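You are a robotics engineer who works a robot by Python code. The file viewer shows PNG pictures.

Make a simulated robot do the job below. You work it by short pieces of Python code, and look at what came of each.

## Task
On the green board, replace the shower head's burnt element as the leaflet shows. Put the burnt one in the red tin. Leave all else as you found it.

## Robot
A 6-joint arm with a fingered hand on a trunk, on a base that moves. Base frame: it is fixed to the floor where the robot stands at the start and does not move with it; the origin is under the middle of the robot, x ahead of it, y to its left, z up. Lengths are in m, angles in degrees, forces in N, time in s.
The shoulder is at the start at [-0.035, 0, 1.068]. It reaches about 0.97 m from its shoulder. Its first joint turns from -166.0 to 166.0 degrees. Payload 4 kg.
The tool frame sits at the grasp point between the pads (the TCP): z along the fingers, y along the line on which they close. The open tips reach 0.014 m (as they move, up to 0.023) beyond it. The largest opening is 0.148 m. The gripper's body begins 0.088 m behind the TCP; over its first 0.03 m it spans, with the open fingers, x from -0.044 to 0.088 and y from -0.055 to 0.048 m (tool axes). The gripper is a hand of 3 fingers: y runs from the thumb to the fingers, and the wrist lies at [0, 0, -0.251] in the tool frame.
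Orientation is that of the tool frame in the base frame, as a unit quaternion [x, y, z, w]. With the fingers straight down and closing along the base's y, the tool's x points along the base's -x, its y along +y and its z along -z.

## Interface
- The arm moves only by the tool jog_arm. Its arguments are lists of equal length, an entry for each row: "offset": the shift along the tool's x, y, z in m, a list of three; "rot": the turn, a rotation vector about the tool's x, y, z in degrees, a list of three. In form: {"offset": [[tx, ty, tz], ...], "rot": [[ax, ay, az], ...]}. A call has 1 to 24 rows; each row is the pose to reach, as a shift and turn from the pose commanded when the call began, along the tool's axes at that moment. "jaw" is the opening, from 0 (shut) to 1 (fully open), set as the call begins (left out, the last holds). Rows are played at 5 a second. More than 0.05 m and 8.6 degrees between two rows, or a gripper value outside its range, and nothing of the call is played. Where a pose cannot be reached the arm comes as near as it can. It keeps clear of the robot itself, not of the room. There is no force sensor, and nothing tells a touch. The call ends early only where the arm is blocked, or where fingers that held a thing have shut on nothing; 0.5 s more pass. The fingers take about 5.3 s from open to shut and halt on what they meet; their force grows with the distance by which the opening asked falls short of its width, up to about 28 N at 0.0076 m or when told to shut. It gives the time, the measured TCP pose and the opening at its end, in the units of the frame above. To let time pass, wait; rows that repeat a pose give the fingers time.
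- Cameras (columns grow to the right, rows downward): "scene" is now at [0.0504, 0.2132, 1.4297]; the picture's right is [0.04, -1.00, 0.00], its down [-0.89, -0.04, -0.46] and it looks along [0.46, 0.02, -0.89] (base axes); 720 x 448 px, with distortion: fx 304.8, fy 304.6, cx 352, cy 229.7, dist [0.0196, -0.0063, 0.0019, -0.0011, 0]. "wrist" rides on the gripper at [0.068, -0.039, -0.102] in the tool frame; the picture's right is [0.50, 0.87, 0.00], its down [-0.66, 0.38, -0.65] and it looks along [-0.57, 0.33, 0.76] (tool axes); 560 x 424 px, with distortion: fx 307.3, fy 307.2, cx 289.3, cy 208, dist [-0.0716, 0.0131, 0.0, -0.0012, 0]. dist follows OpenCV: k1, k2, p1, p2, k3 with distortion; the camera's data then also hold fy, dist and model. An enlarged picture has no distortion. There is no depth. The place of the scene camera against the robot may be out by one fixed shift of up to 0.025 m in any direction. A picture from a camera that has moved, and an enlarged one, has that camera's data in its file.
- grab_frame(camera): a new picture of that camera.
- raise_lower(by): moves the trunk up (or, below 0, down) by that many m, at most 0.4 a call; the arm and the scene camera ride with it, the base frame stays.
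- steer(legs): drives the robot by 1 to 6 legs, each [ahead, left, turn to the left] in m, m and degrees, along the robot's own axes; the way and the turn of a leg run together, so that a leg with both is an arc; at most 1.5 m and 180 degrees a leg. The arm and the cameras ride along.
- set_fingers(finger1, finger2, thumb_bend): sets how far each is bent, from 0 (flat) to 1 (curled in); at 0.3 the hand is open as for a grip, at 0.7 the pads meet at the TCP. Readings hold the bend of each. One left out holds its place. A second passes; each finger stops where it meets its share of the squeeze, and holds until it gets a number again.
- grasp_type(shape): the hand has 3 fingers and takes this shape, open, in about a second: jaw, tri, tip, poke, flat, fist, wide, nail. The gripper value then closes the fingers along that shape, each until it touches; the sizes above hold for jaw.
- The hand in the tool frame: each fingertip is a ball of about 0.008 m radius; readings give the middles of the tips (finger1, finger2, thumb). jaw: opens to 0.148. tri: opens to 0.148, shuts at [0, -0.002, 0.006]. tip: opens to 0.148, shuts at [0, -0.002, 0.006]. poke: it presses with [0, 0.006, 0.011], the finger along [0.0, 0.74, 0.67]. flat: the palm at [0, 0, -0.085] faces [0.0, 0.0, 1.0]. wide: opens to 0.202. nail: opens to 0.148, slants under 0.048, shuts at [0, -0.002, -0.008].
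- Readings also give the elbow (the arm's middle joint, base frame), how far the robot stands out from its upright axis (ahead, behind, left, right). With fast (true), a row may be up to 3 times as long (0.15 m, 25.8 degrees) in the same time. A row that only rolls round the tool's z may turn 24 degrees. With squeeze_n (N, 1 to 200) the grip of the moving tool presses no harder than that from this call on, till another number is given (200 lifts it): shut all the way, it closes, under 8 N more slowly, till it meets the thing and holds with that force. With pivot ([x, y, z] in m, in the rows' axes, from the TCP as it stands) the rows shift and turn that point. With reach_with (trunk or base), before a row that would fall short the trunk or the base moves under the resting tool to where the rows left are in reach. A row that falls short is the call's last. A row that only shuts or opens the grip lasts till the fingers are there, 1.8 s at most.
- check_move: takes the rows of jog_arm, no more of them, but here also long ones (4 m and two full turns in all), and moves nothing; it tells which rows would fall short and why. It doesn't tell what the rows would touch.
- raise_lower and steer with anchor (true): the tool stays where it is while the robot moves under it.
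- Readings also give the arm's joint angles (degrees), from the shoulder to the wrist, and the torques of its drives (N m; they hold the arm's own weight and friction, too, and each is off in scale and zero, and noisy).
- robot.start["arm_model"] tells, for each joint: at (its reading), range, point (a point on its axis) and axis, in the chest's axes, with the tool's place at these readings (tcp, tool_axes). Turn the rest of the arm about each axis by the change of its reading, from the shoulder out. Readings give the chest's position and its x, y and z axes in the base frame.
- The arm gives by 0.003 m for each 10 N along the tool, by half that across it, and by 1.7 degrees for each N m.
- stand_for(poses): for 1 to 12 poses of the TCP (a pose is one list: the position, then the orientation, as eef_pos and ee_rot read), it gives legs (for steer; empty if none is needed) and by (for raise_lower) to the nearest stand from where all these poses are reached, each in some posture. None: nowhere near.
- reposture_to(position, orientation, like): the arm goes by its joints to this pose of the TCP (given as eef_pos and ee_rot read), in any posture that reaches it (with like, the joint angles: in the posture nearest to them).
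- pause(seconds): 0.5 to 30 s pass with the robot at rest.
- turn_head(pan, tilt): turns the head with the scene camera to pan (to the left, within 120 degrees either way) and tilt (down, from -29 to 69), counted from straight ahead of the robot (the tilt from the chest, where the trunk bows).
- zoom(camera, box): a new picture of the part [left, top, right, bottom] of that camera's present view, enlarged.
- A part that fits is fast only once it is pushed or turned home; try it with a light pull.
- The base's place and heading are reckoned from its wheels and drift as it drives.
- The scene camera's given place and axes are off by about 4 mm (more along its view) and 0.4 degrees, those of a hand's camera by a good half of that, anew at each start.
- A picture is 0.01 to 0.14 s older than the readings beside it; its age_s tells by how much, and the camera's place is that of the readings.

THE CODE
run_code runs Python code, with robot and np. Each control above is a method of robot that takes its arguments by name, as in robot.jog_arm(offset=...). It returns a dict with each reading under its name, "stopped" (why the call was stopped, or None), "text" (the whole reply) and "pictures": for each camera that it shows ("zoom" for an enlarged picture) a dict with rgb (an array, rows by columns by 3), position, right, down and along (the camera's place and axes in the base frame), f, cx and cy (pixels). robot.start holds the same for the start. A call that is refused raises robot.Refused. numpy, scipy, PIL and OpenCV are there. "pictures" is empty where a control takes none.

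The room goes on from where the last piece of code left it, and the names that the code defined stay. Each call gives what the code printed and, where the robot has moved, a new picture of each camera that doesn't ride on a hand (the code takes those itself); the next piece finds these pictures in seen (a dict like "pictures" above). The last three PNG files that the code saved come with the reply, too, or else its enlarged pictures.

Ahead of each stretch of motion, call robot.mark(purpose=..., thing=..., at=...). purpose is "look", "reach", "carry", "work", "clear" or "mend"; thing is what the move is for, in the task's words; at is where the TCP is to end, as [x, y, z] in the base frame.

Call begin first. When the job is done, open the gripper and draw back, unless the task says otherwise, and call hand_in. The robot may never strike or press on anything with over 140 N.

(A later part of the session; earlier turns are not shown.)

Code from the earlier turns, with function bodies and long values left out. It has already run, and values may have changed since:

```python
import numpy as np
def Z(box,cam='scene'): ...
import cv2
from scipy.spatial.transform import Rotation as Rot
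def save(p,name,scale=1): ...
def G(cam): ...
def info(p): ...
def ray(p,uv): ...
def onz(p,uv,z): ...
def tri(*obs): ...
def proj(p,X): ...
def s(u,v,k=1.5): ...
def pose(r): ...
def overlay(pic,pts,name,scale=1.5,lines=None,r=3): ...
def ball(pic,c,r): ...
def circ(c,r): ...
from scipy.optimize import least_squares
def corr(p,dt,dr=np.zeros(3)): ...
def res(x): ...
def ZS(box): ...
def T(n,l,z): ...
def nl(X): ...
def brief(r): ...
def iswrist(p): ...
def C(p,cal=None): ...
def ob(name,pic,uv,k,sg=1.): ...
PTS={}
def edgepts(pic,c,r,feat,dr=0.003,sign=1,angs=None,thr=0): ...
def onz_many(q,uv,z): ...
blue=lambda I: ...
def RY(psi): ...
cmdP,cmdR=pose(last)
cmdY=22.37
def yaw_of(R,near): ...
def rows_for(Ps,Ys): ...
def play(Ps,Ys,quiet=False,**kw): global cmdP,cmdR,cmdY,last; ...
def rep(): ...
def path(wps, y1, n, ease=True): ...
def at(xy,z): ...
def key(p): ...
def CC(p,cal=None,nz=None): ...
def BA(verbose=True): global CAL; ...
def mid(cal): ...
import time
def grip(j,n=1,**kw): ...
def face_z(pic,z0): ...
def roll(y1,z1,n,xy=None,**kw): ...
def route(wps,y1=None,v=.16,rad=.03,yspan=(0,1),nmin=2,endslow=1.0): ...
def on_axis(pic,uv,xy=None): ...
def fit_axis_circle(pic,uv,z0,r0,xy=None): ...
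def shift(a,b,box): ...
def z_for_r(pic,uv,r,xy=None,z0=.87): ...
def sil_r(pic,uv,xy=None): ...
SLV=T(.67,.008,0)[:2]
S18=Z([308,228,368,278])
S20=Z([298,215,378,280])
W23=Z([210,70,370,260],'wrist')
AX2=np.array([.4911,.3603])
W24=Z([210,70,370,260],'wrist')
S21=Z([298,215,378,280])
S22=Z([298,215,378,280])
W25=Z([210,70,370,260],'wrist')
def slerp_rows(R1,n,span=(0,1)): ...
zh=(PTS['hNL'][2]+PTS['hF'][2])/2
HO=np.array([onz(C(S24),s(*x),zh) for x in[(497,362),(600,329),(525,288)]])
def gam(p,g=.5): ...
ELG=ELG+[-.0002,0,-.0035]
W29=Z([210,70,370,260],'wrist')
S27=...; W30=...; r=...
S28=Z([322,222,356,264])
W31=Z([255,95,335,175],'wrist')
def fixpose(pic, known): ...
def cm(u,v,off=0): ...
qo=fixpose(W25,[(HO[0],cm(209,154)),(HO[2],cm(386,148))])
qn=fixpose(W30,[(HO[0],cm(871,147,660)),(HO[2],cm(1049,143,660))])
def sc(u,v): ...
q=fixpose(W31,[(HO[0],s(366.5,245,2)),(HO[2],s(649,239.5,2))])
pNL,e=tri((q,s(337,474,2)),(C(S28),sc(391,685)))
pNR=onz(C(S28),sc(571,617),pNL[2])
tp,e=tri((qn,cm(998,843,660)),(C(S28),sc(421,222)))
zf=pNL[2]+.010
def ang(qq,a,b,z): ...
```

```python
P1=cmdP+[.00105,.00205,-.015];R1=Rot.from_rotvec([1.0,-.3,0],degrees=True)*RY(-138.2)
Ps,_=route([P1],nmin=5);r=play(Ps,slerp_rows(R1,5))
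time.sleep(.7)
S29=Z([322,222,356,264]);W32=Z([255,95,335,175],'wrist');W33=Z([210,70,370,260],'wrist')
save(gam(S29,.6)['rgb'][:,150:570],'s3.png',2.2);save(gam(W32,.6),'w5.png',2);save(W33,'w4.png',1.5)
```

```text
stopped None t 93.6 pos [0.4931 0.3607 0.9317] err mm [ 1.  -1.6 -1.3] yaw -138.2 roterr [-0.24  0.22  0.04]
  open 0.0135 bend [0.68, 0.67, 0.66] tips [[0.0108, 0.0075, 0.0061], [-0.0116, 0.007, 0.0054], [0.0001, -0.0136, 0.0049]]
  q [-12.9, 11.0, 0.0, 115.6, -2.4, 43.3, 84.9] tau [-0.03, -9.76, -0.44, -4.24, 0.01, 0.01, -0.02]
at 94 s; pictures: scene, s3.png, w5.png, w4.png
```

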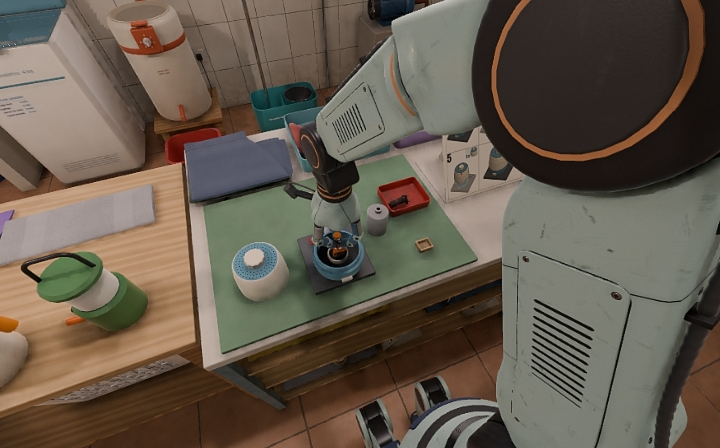

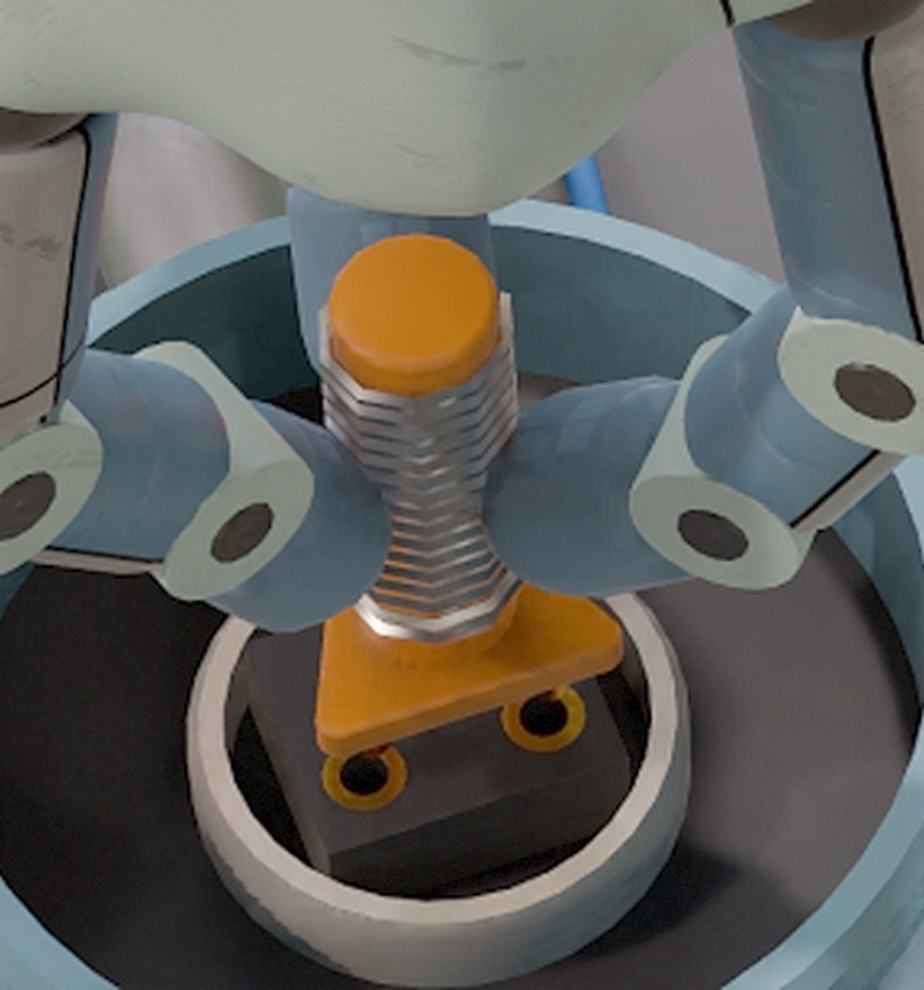

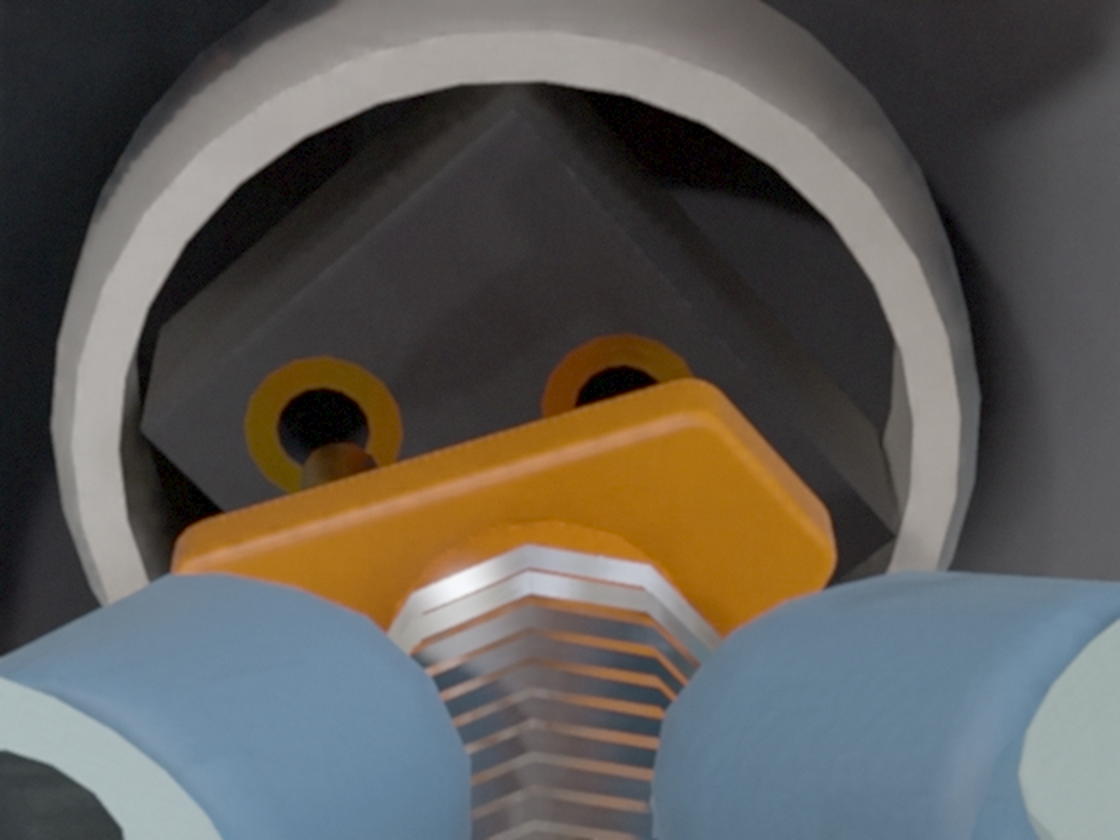

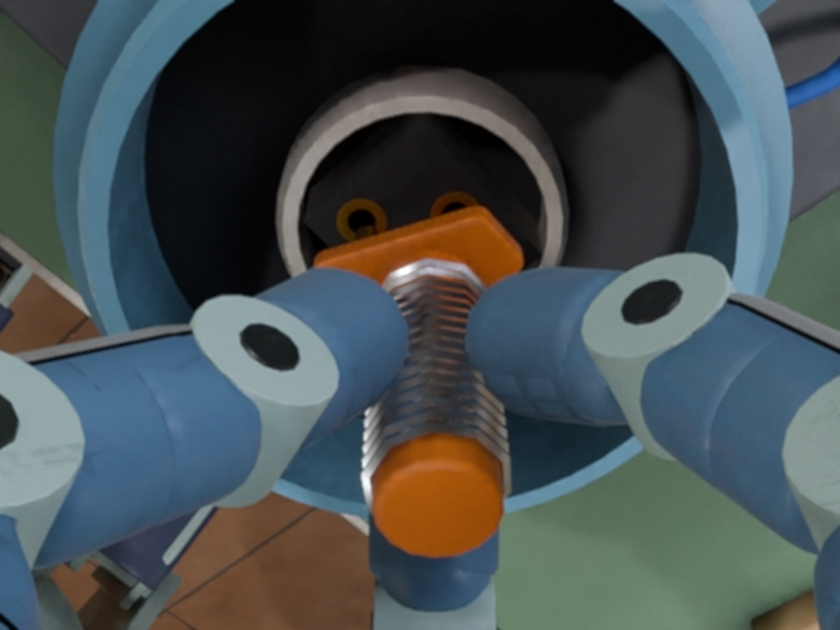

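```python
q=fixpose(W32,[(HO[0],s(324,428,2)),(HO[2],s(620,406,2))])
pNL,e=tri((q,s(337,474,2)),(C(S29),sc(371,745)));print('NL',(pNL-HO[0])*1000,e)
pNR=onz(C(S29),sc(551,688),pNL[2]);print('NR',(pNR-HO[1])*1000)
q33=dict(C(W33));q33['position']=q['position']
tp,e=tri((q33,cm(998,843,660)),(C(S29),sc(414,301)));print('top',(tp-PTS['oldtop'])*1000,e)
zf=pNL[2]+.010
print('scene front edge',ang(C(S29),sc(612,669),sc(345,756),zf)-90,'side',ang(q,s(205,520,2),s(680,378,2),zf))
```

```text
NL [ 0.6322 -0.7604  4.0357] [5.263844954551013e-05, 5.263844954545797e-05]
NR [ 0.5919 -0.7617  4.0357]
top [ 0.8703 -0.5053 14.4779] [7.9630707651903e-06, 7.963070765166928e-06]
scene front edge 23.51406187246924 side -0.05948230555044588
at 94 s; pictures: none, as the robot has not moved
```

```python
PI=cmdP+[-.0006,.0007,0]
robot.mark(purpose='work',thing='new element',at=at(PI,.9185).tolist())
r=play([at(PI,z) for z in (.9322,.931,.9295,.928,.926,.924,.922)],[cmdR]*7)
time.sleep(.4)
def orange_top(pic):
    I=pic['rgb'].astype(float);m=((I[...,0]>1.7*I[...,1])&(I[...,0]>3*I[...,2])&(I[...,0]>50)).astype(np.uint8)
    m[:,:250]=0
    n,lab,st_,cen=cv2.connectedComponentsWithStats(m);k=[i for i in range(1,n) if st_[i,4]>1500];k=min(k,key=lambda i:st_[i,1]);return st_[k],cen[k]
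S30=Z([322,222,356,264]);W34=Z([210,70,370,260],'wrist')
print(orange_top(S28),orange_top(S29),orange_top(S30))
save(gam(S30,.6)['rgb'][:,150:570],'s3.png',2.2);save(W34,'w4.png',1.5)
```

```text
stopped None t 95.3 pos [0.4905 0.3623 0.9224] err mm [-1.  -0.7  0.4] yaw -138.2 roterr [-0.24  0.22  0.04]
  open 0.0135 bend [0.68, 0.67, 0.66] tips [[0.0108, 0.0075, 0.0061], [-0.0116, 0.007, 0.0054], [0.0001, -0.0136, 0.0049]]
  q [-13.1, 12.0, 0.0, 116.2, -2.5, 41.7, 85.3] tau [0.09, -10.51, -0.51, -3.93, 0.09, -0.03, -0.14]
(array([ 302,   71,   81,   75, 4730], dtype=int32), array([340.9402, 108.1292])) (array([ 300,  107,   78,   74, 4577], dtype=int32), array([337.6961, 143.4197])) (array([ 297,  143,   77,   74, 4477], dtype=int32), array([334.017 , 179.6102]))
at 95 s; pictures: scene, s3.png, w4.png
```

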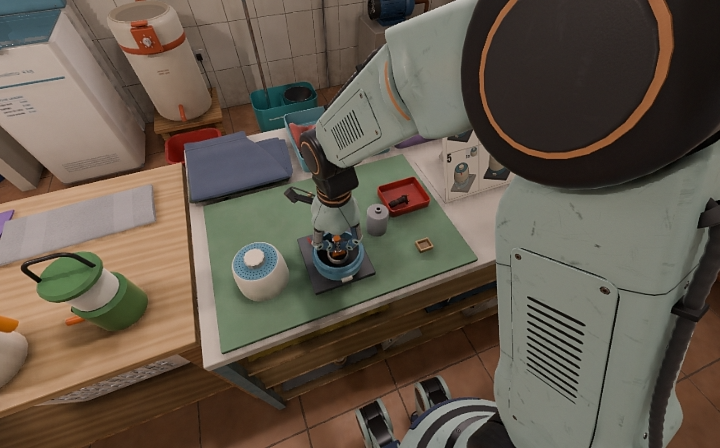

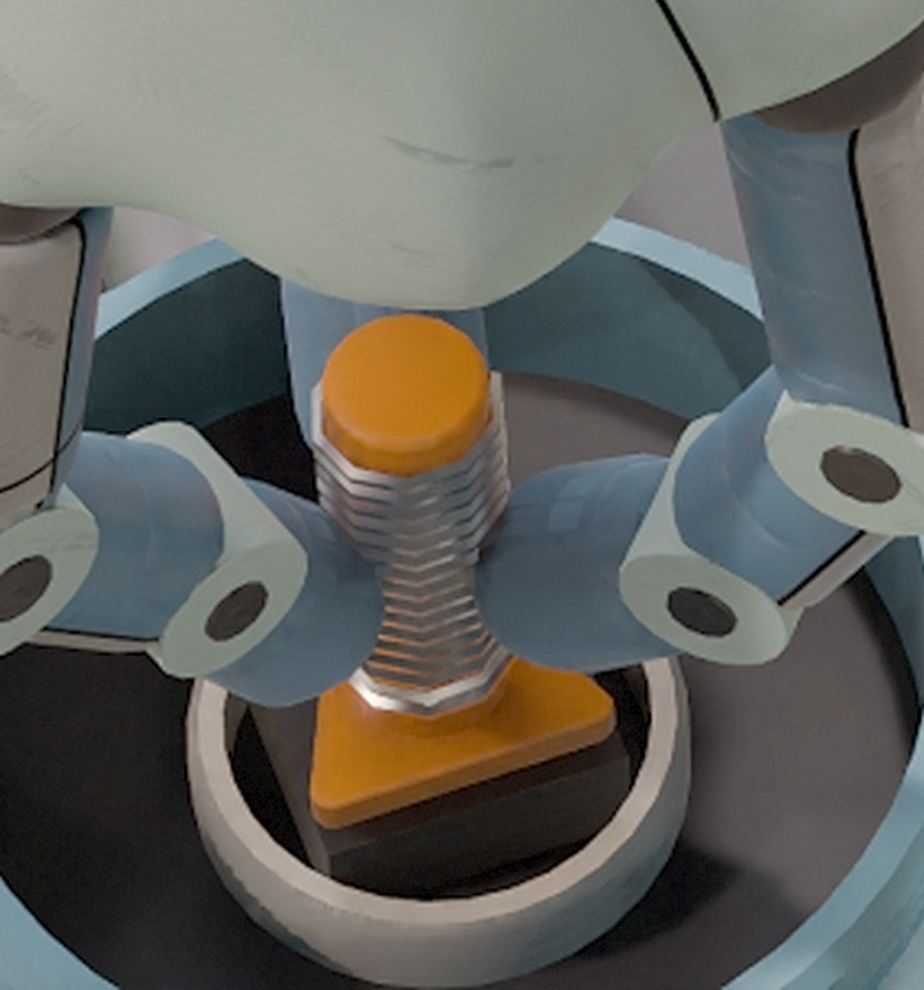

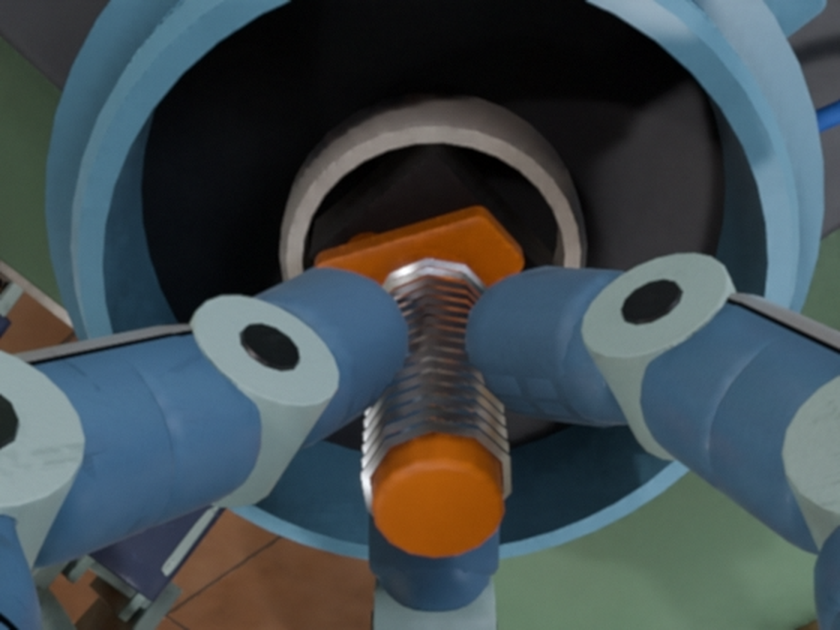

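```python
def el_h(pic):
    st_,c_=orange_top(pic);uv=c_+(np.array(sc(414,301))-np.array([337.6961,143.4197]))
    z,e=on_axis(pic,uv,PTS['oldtop'][:2]);return round((z-on_axis(S18,s(527,148),PTS['oldtop'][:2])[0])*1000,2),e
print(el_h(S30))
r=play([at(PI,z) for z in (.920,.918,.916,.914,.9125,.9115)],[cmdR]*6)
time.sleep(.3)
S31=Z([322,222,356,264]);W35=Z([210,70,370,260],'wrist');print(el_h(S31))
save(gam(S31,.6)['rgb'][:,150:570],'s3.png',2.2);save(W35,'w4.png',1.5)
```

```text
(np.float64(2.92), array([-0.0677,  0.5036]))
stopped None t 96.8 pos [0.4909 0.3617 0.9169] err mm [-0.6 -1.3  5.4] yaw -138.2 roterr [ 0.14 -0.12  0.04]
  open 0.0145 bend [0.68, 0.68, 0.66] tips [[0.0112, 0.0061, 0.0054], [-0.011, 0.0068, 0.0037], [0.0004, -0.0124, 0.0049]]
  q [-13.0, 12.5, 0.0, 116.4, -2.5, 40.7, 85.1] tau [0.81, -4.92, -0.66, -1.3, -0.41, -0.77, -0.09]
(np.float64(0.16), array([ 0.0006, -0.0047]))
at 97 s; pictures: scene, s3.png, w4.png
```

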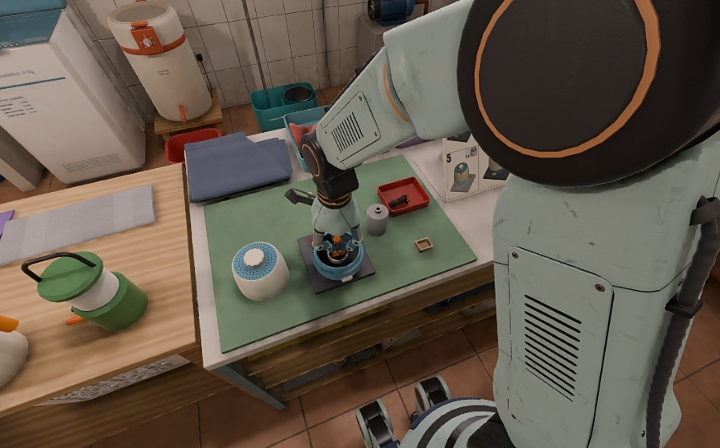

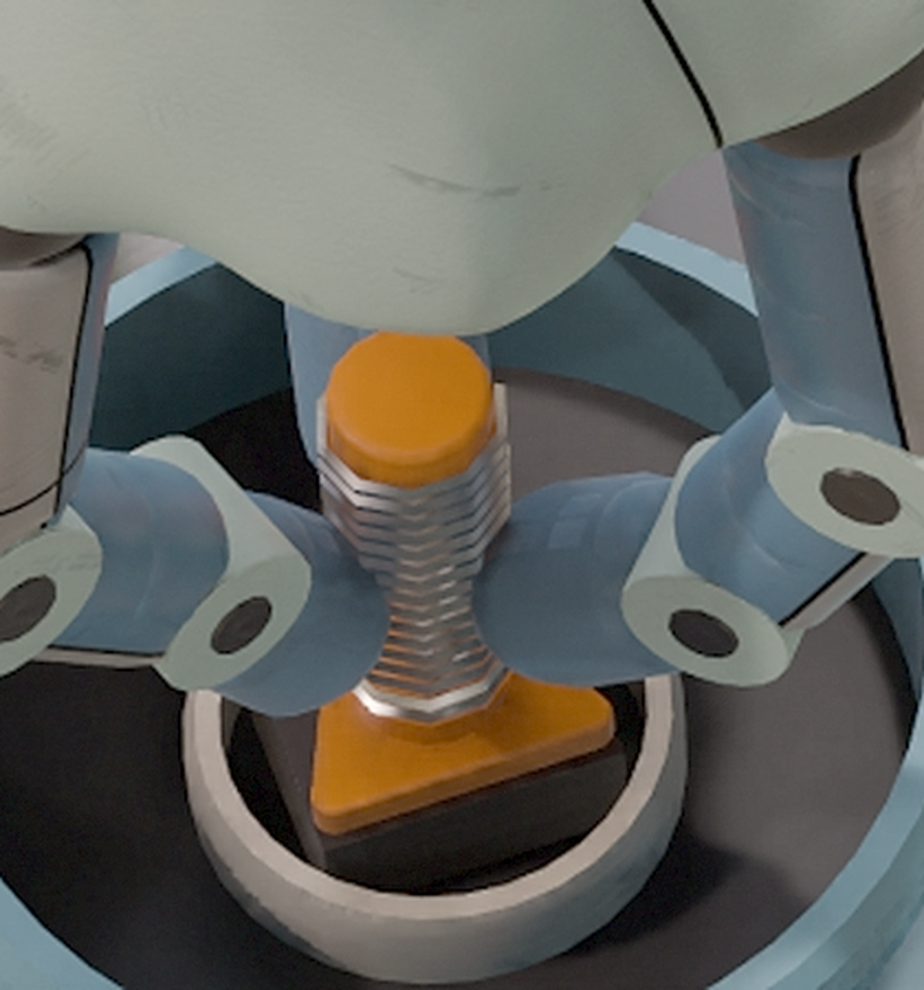

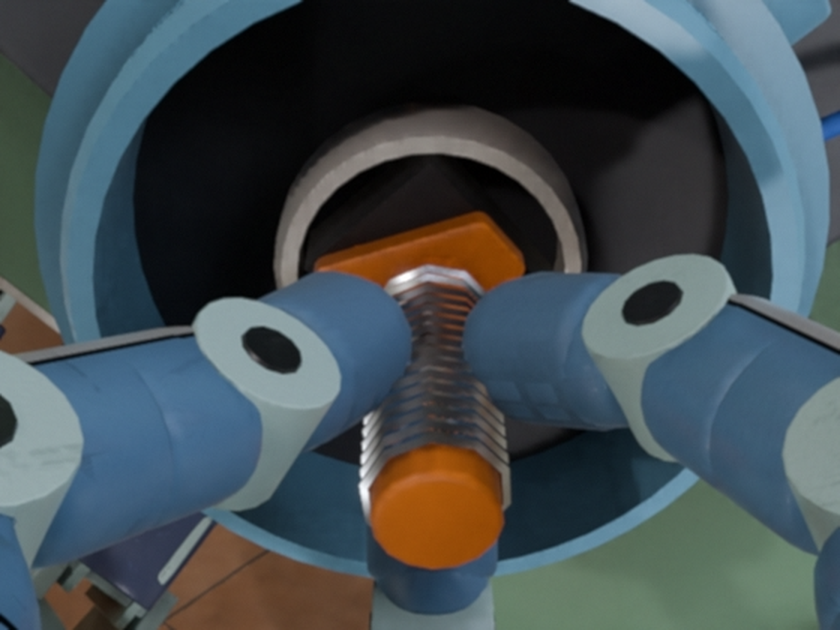

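```python
r=play([at(PI,z) for z in (.915,.918,.920,.921)],[cmdR]*4)
time.sleep(.4)
S32=Z([322,222,356,264]);W36=Z([210,70,370,260],'wrist');print(el_h(S32))
save(gam(S32,.6)['rgb'][:,150:570],'s3.png',2.2);save(W36,'w4.png',1.5)
```

```text
stopped None t 97.7 pos [0.4921 0.3619 0.9179] err mm [ 0.5 -1.1 -3.1] yaw -138.3 roterr [-0.15  0.01 -0.07]
  open 0.0144 bend [0.68, 0.67, 0.66] tips [[0.0109, 0.0071, 0.0053], [-0.0123, 0.0068, 0.0048], [0.0004, -0.0124, 0.0049]]
  q [-13.0, 12.3, 0.0, 116.4, -2.5, 41.1, 85.2] tau [-0.9, -11.37, -0.25, -5.58, 0.16, -0.55, -0.08]
(np.float64(0.5), array([-0.0047,  0.0354]))
at 98 s; pictures: scene, s3.png, w4.png
```

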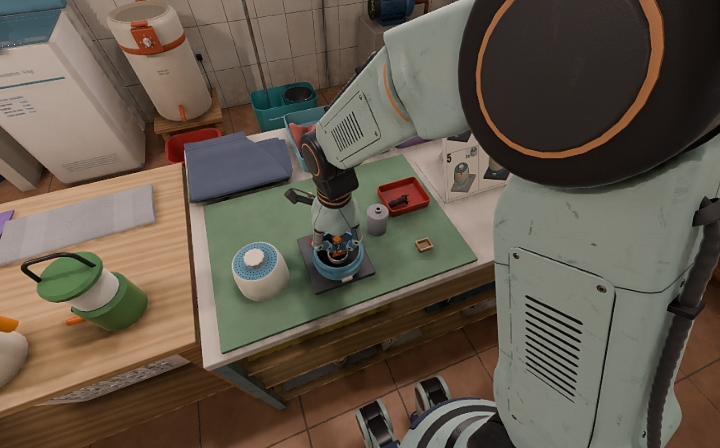

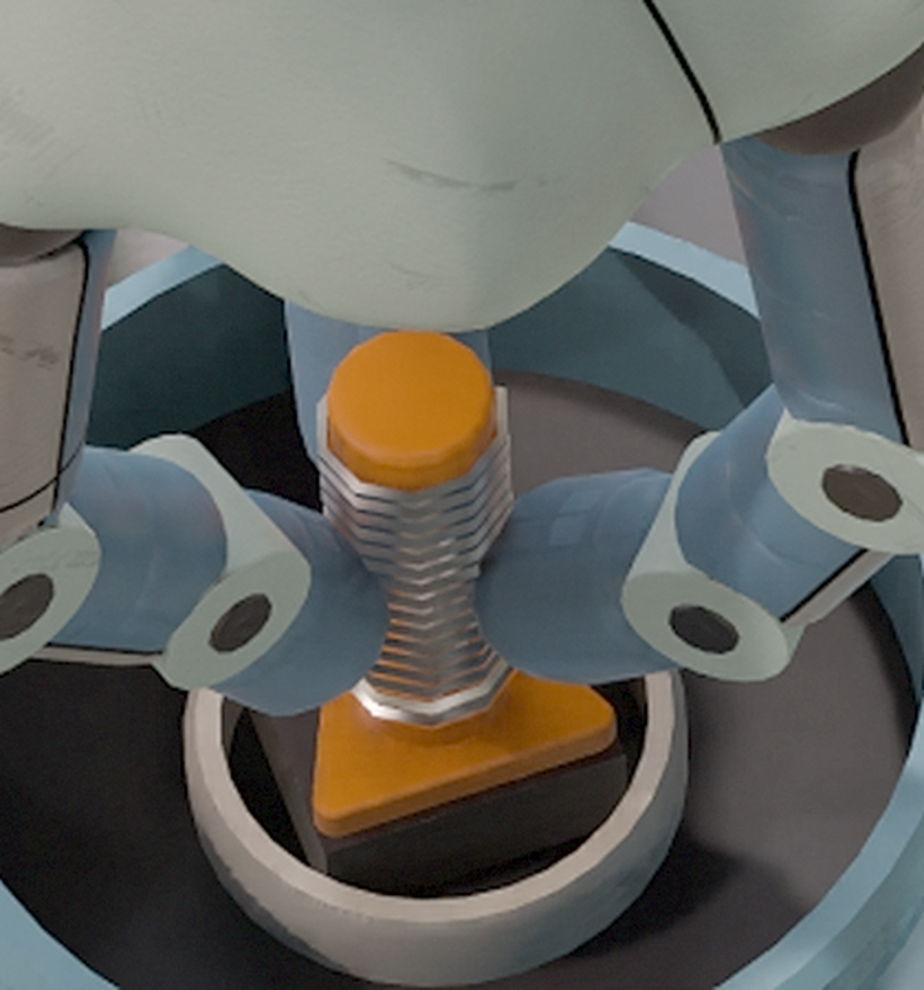

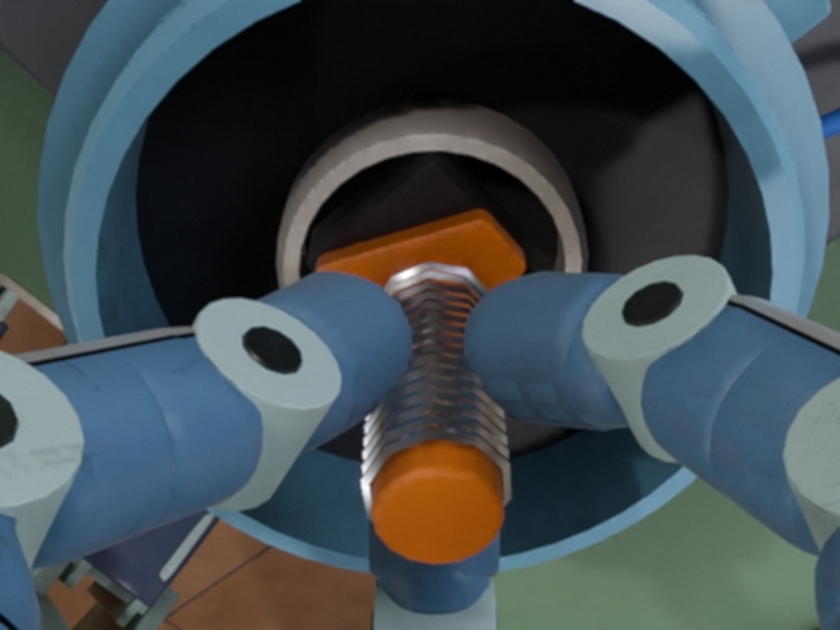

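```python
PI=PI+[-.00025,-.0005,0]
r=play([at(PI,.9222),at(PI,.9228)],[cmdR]*2)
time.sleep(.4)
S33=Z([308,228,368,278]);print(el_h(Z([322,222,356,264])))
save(np.hstack([gam(S18,.5)['rgb'][50:340,250:470],gam(S33,.5)['rgb'][50:340,250:470]]),'cmp.png',3)
```

```text
stopped None t 98.2 pos [0.4919 0.362  0.9182] err mm [ 0.6 -0.5 -4.6] yaw -138.3 roterr [-0.26 -0.03 -0.07]
  open 0.0143 bend [0.68, 0.67, 0.66] tips [[0.0109, 0.0071, 0.0053], [-0.0123, 0.0068, 0.0048], [0.0004, -0.0124, 0.0049]]
  q [-13.1, 12.2, 0.0, 116.5, -2.6, 41.1, 85.3] tau [-1.55, -12.76, -0.57, -5.75, 0.42, -0.1, -0.03]
(np.float64(0.45), array([ 0.0043, -0.0325]))
at 98 s; pictures: scene, cmp.png
```

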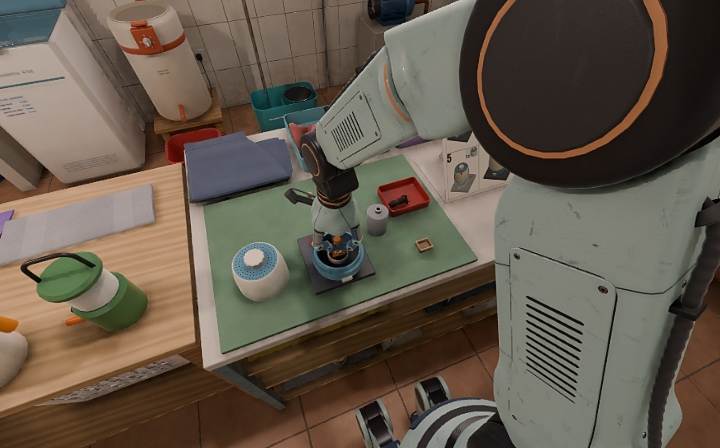

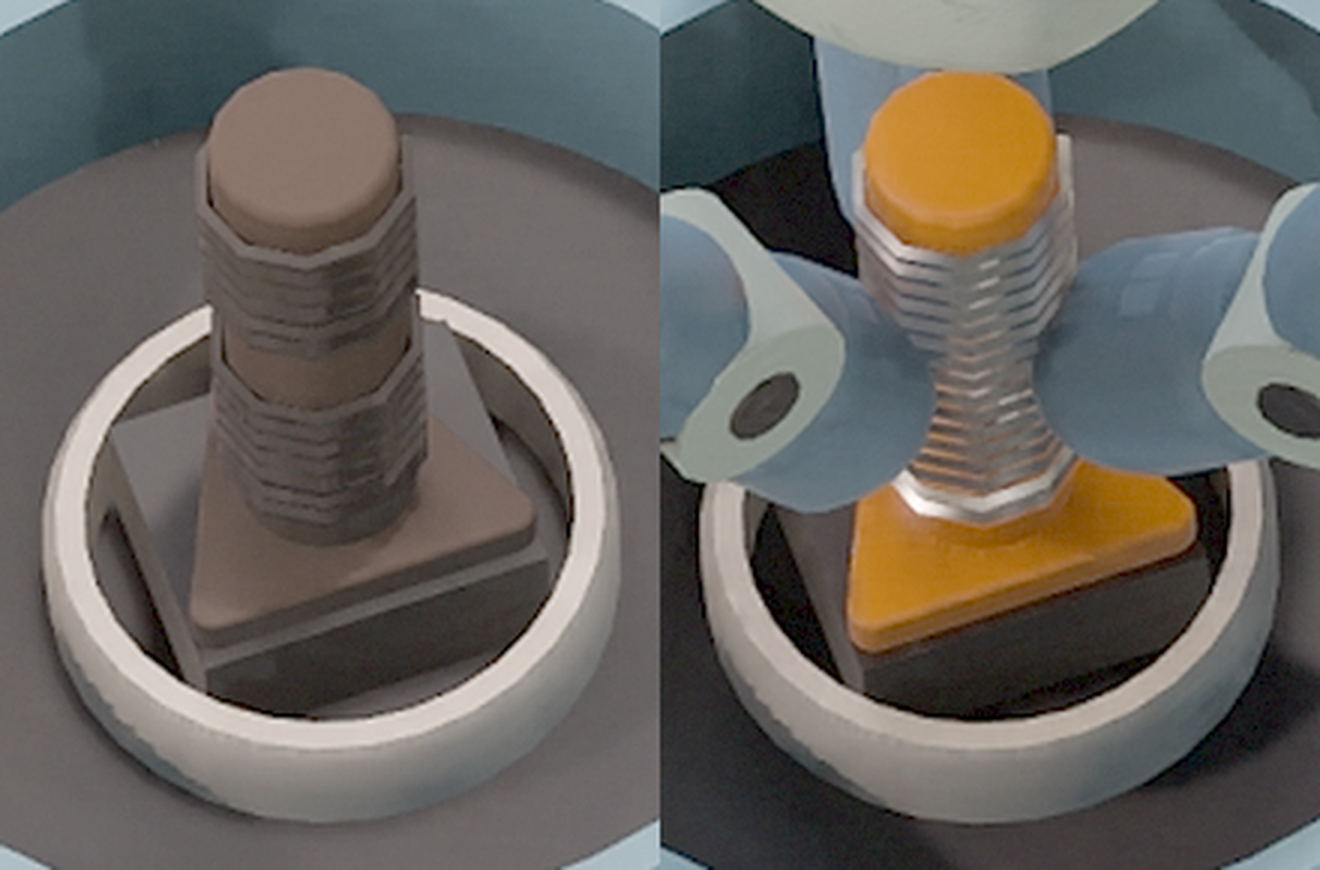

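```python
robot.mark(purpose='clear',thing='new element',at=at(PI,.98).tolist())
r=play([at(PI,.9195)]*3,[cmdR]*3,jaw=.036/.148,quiet=True)
robot.mark(purpose='reach',thing='grey sleeve',at=at(SLV,.8715).tolist())
Ps,_=route([at(PI,.985),at(SLV,.985),at(SLV,.8715)],v=.14,rad=[.022,.055])
Rs=slerp_rows(RY(-135),len(Ps),(.25,.7));Rs[-1]=-135.
r=play(Ps,Rs,jaw=.076/.148)
time.sleep(.5)
W37=Z([150,30,430,270],'wrist');save(W37,'w5.png',1.5)
S34=Z([295,185,445,290]);save(S34,'s3.png',1.5)
S35=Z([308,228,368,278]);save(S35,'s4.png',1.5)
```

```text
stopped None t 102.0 pos [0.6141 0.2702 0.87  ] err mm [ 1.4 -1.1 -1.5] yaw -135.3 roterr [ 0.36  0.03 -0.33]
  open 0.0757 bend [0.5, 0.49, 0.49] tips [[0.0387, 0.0232, 0.0051], [-0.04, 0.0228, 0.0064], [0.001, -0.0461, 0.0062]]
  q [4.3, 25.2, 0.0, 103.0, 1.4, 42.0, 62.3] tau [0.11, -12.95, -0.52, -3.84, -0.04, 0.0, -0.04]
at 102 s; pictures: scene, w5.png, s3.png, s4.png
```

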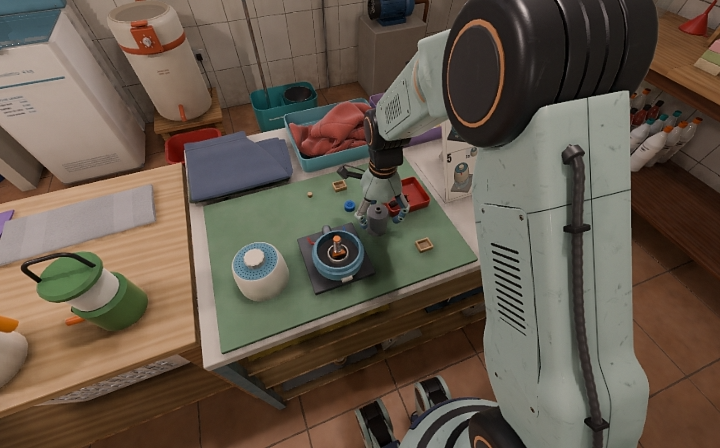

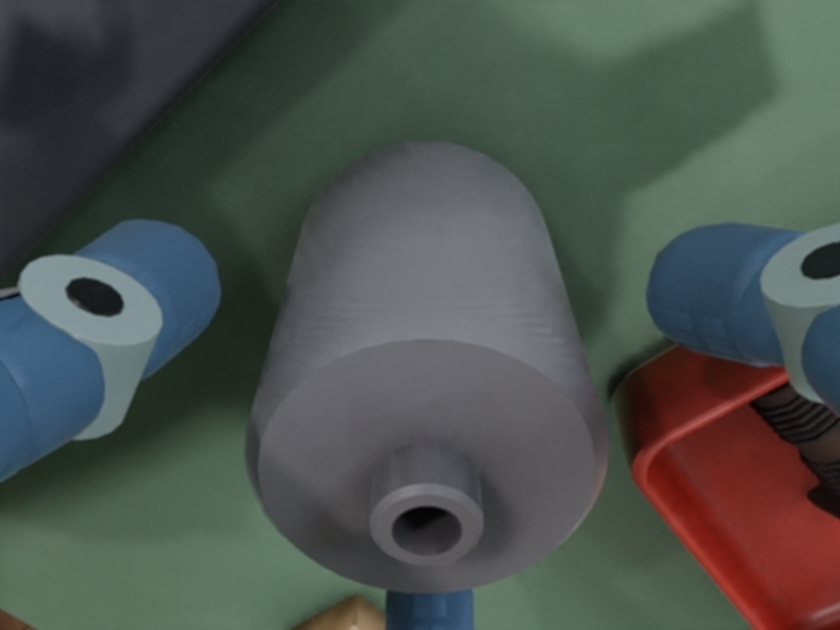

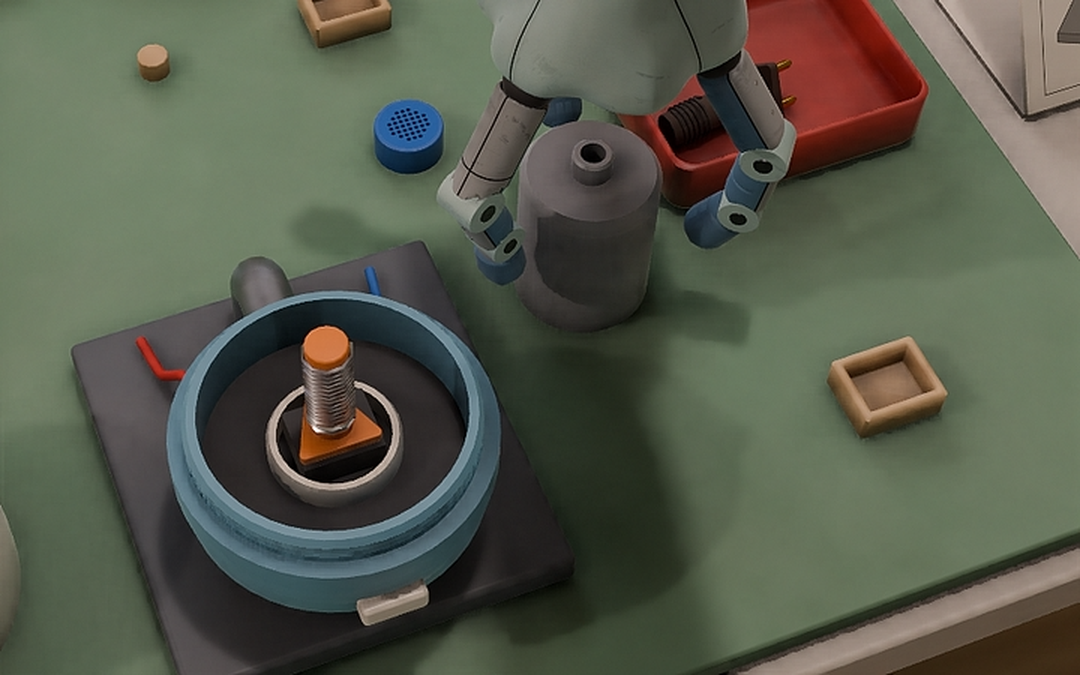

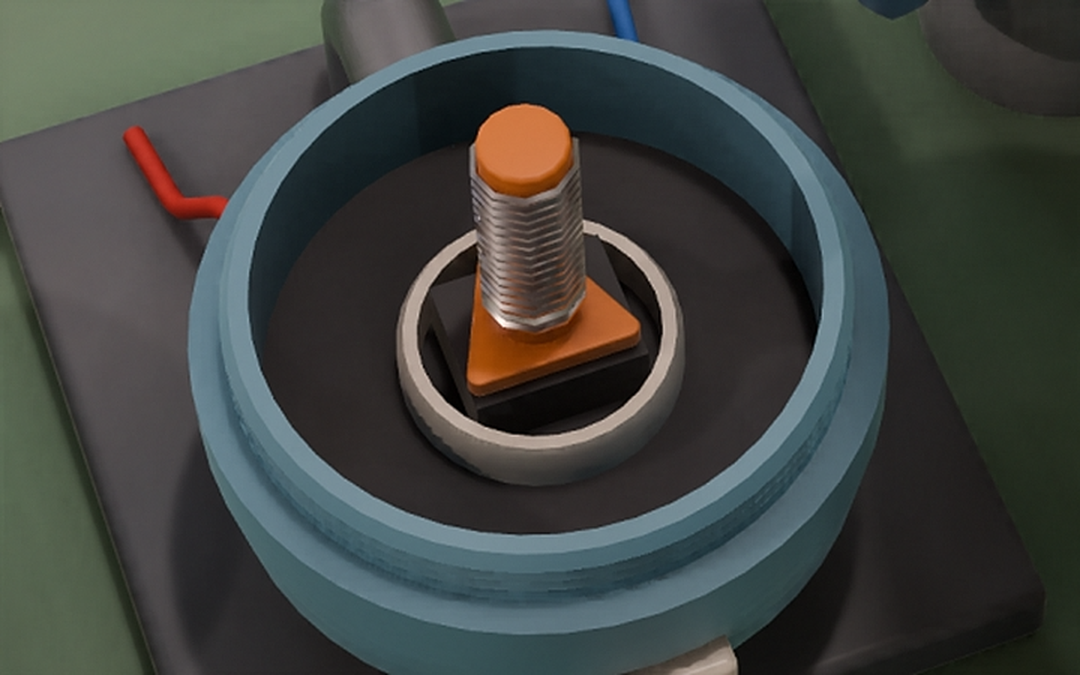

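```python
A_=gam(S18,.5)['rgb'][170:310,290:450];B_=gam(S35,.5)['rgb'][170:310,290:450];C_=gam(S33,.5)['rgb'][170:310,290:450]
save(np.hstack([A_,B_,C_]),'cmp.png',3.3)
print('housing shift',shift(S18,S35,(60,60,230,260)),shift(S18,S35,(230,300,500,440)))
A_=gam(S18,.5)['rgb'][60:200,290:450];B_=gam(S35,.5)['rgb'][60:200,290:450];C_=gam(S33,.5)['rgb'][60:200,290:450]
save(np.hstack([A_,B_,C_]),'cmp2.png',3.3)
W38=G('wrist');save(W38,'w5.png',1.5)
```

```text
housing shift ((-0.10356254807400944, -0.0921457720161527), 0.9584799858729045) ((0.15897930791240356, -0.2767810191947859), 0.7596647313592856)
at 102 s; pictures: cmp.png, cmp2.png, w5.png
```

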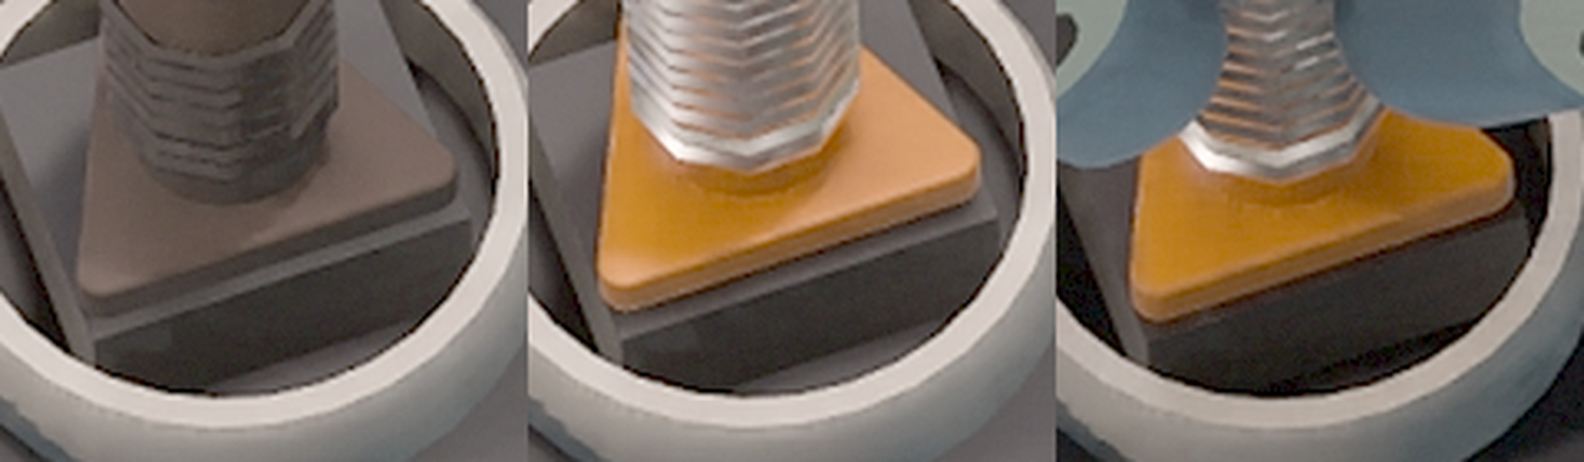

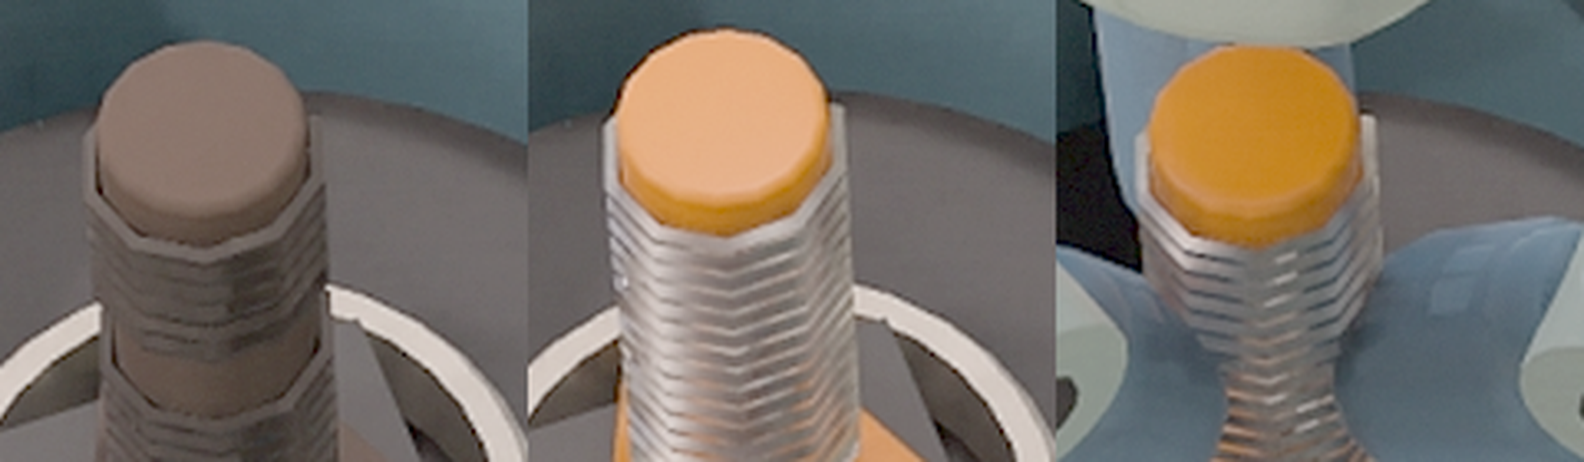

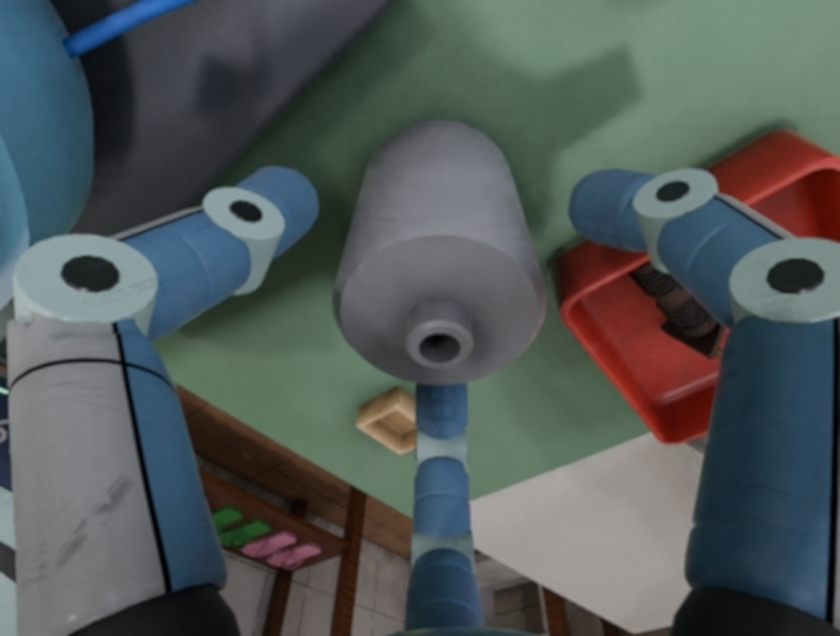

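```python
def crop(p,b,g=.45): return gam(p,g)['rgb'][b[1]:b[3],b[0]:b[2]]
b=(280,130,440,345)
save(np.hstack([crop(S20,b),crop(S21,b)]),'cmp.png',4)
print('housing',shift(S20,S21,(200,320,520,440)),'top',shift(S20,S21,(322,148,388,205)),'foot',shift(S20,S21,(335,265,410,300)))
b=(180,50,410,230)
save(np.vstack([np.hstack([crop(W23,b),crop(W24,b)]),np.hstack([crop(W35,b),crop(W36,b)])]),'cmp2.png',3)
```

```text
housing ((0.8868974984835916, -0.027099201195468936), 0.8749810522794723) top ((0.7747019287267065, -0.1582764877188403), 0.6517466244874177) foot ((1.0550024239713451, 0.6512916087201326), 0.557453183774595)
at 102 s; pictures: cmp.png, cmp2.png
```

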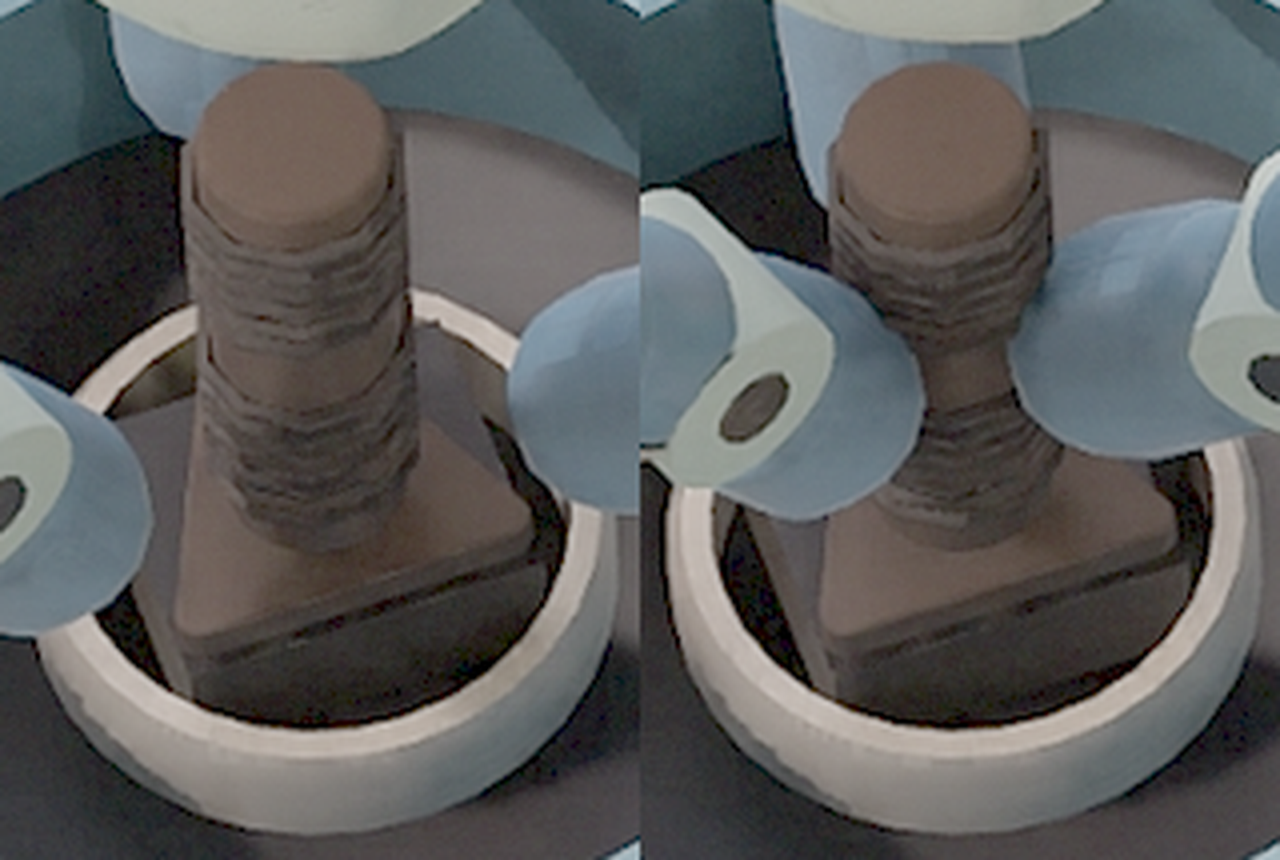

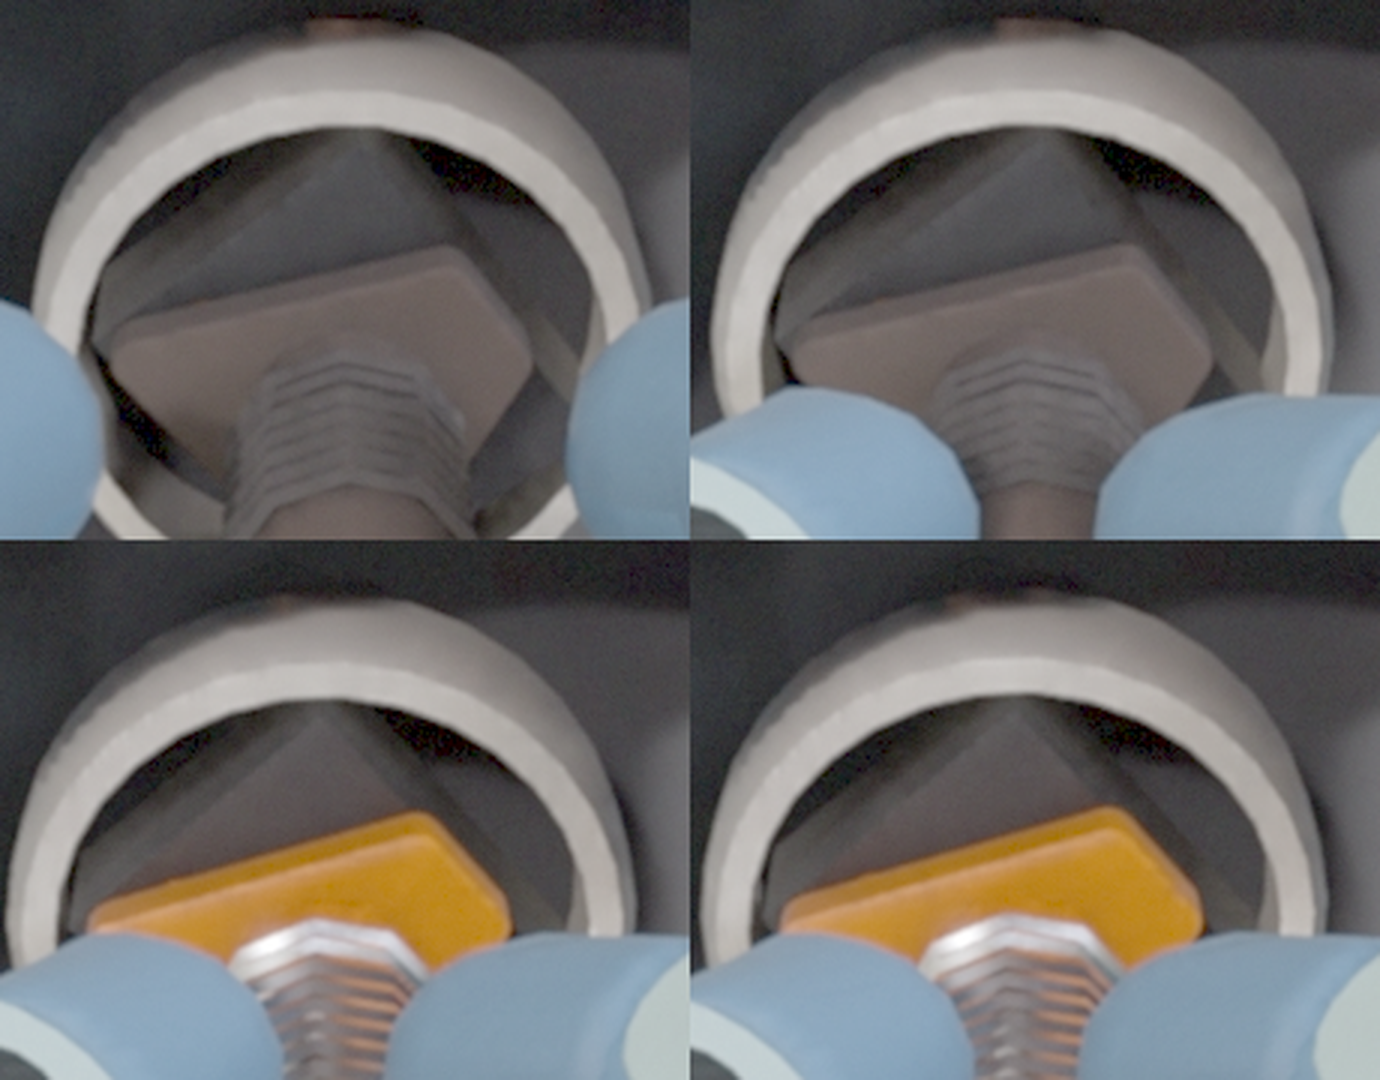

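```python
AX3=np.array([.4908,.3615])
robot.mark(purpose='mend',thing='new element',at=at(AX3,.921).tolist())
Ps,Ys=route([at(SLV,.98),at(AX3,.98),at(AX3,.962)],v=.15,rad=[.05,.018])
r=play(Ps,Ys,quiet=True)
Ps,Ys=route([at(AX3,.922)],nmin=6)
r=play(Ps,Ys,jaw=.034/.148)
time.sleep(.5)
S36=Z([298,215,378,280]);W39=Z([210,70,370,260],'wrist');save(W39,'w5.png',1.5)
b=(280,130,440,345);save(np.hstack([crop(S20,b),crop(S36,b)]),'cmp.png',4)
b=(180,50,410,390);save(np.hstack([crop(W23,b),crop(W39,b)]),'cmp2.png',3)
```

```text
stopped None t 106.0 pos [0.4912 0.3613 0.9199] err mm [ 0.4 -0.2 -2.1] yaw -135.3 roterr [ 0.26 -0.02 -0.33]
  open 0.0329 bend [0.61, 0.61, 0.61] tips [[0.0209, 0.0122, 0.0063], [-0.0209, 0.0125, 0.0059], [-0.0003, -0.0247, 0.0062]]
  q [-13.2, 12.3, 0.0, 115.9, -3.1, 42.3, 82.9] tau [-0.19, -10.31, -0.75, -3.88, -0.06, 0.09, -0.05]
at 106 s; pictures: scene, w5.png, cmp.png, cmp2.png
```

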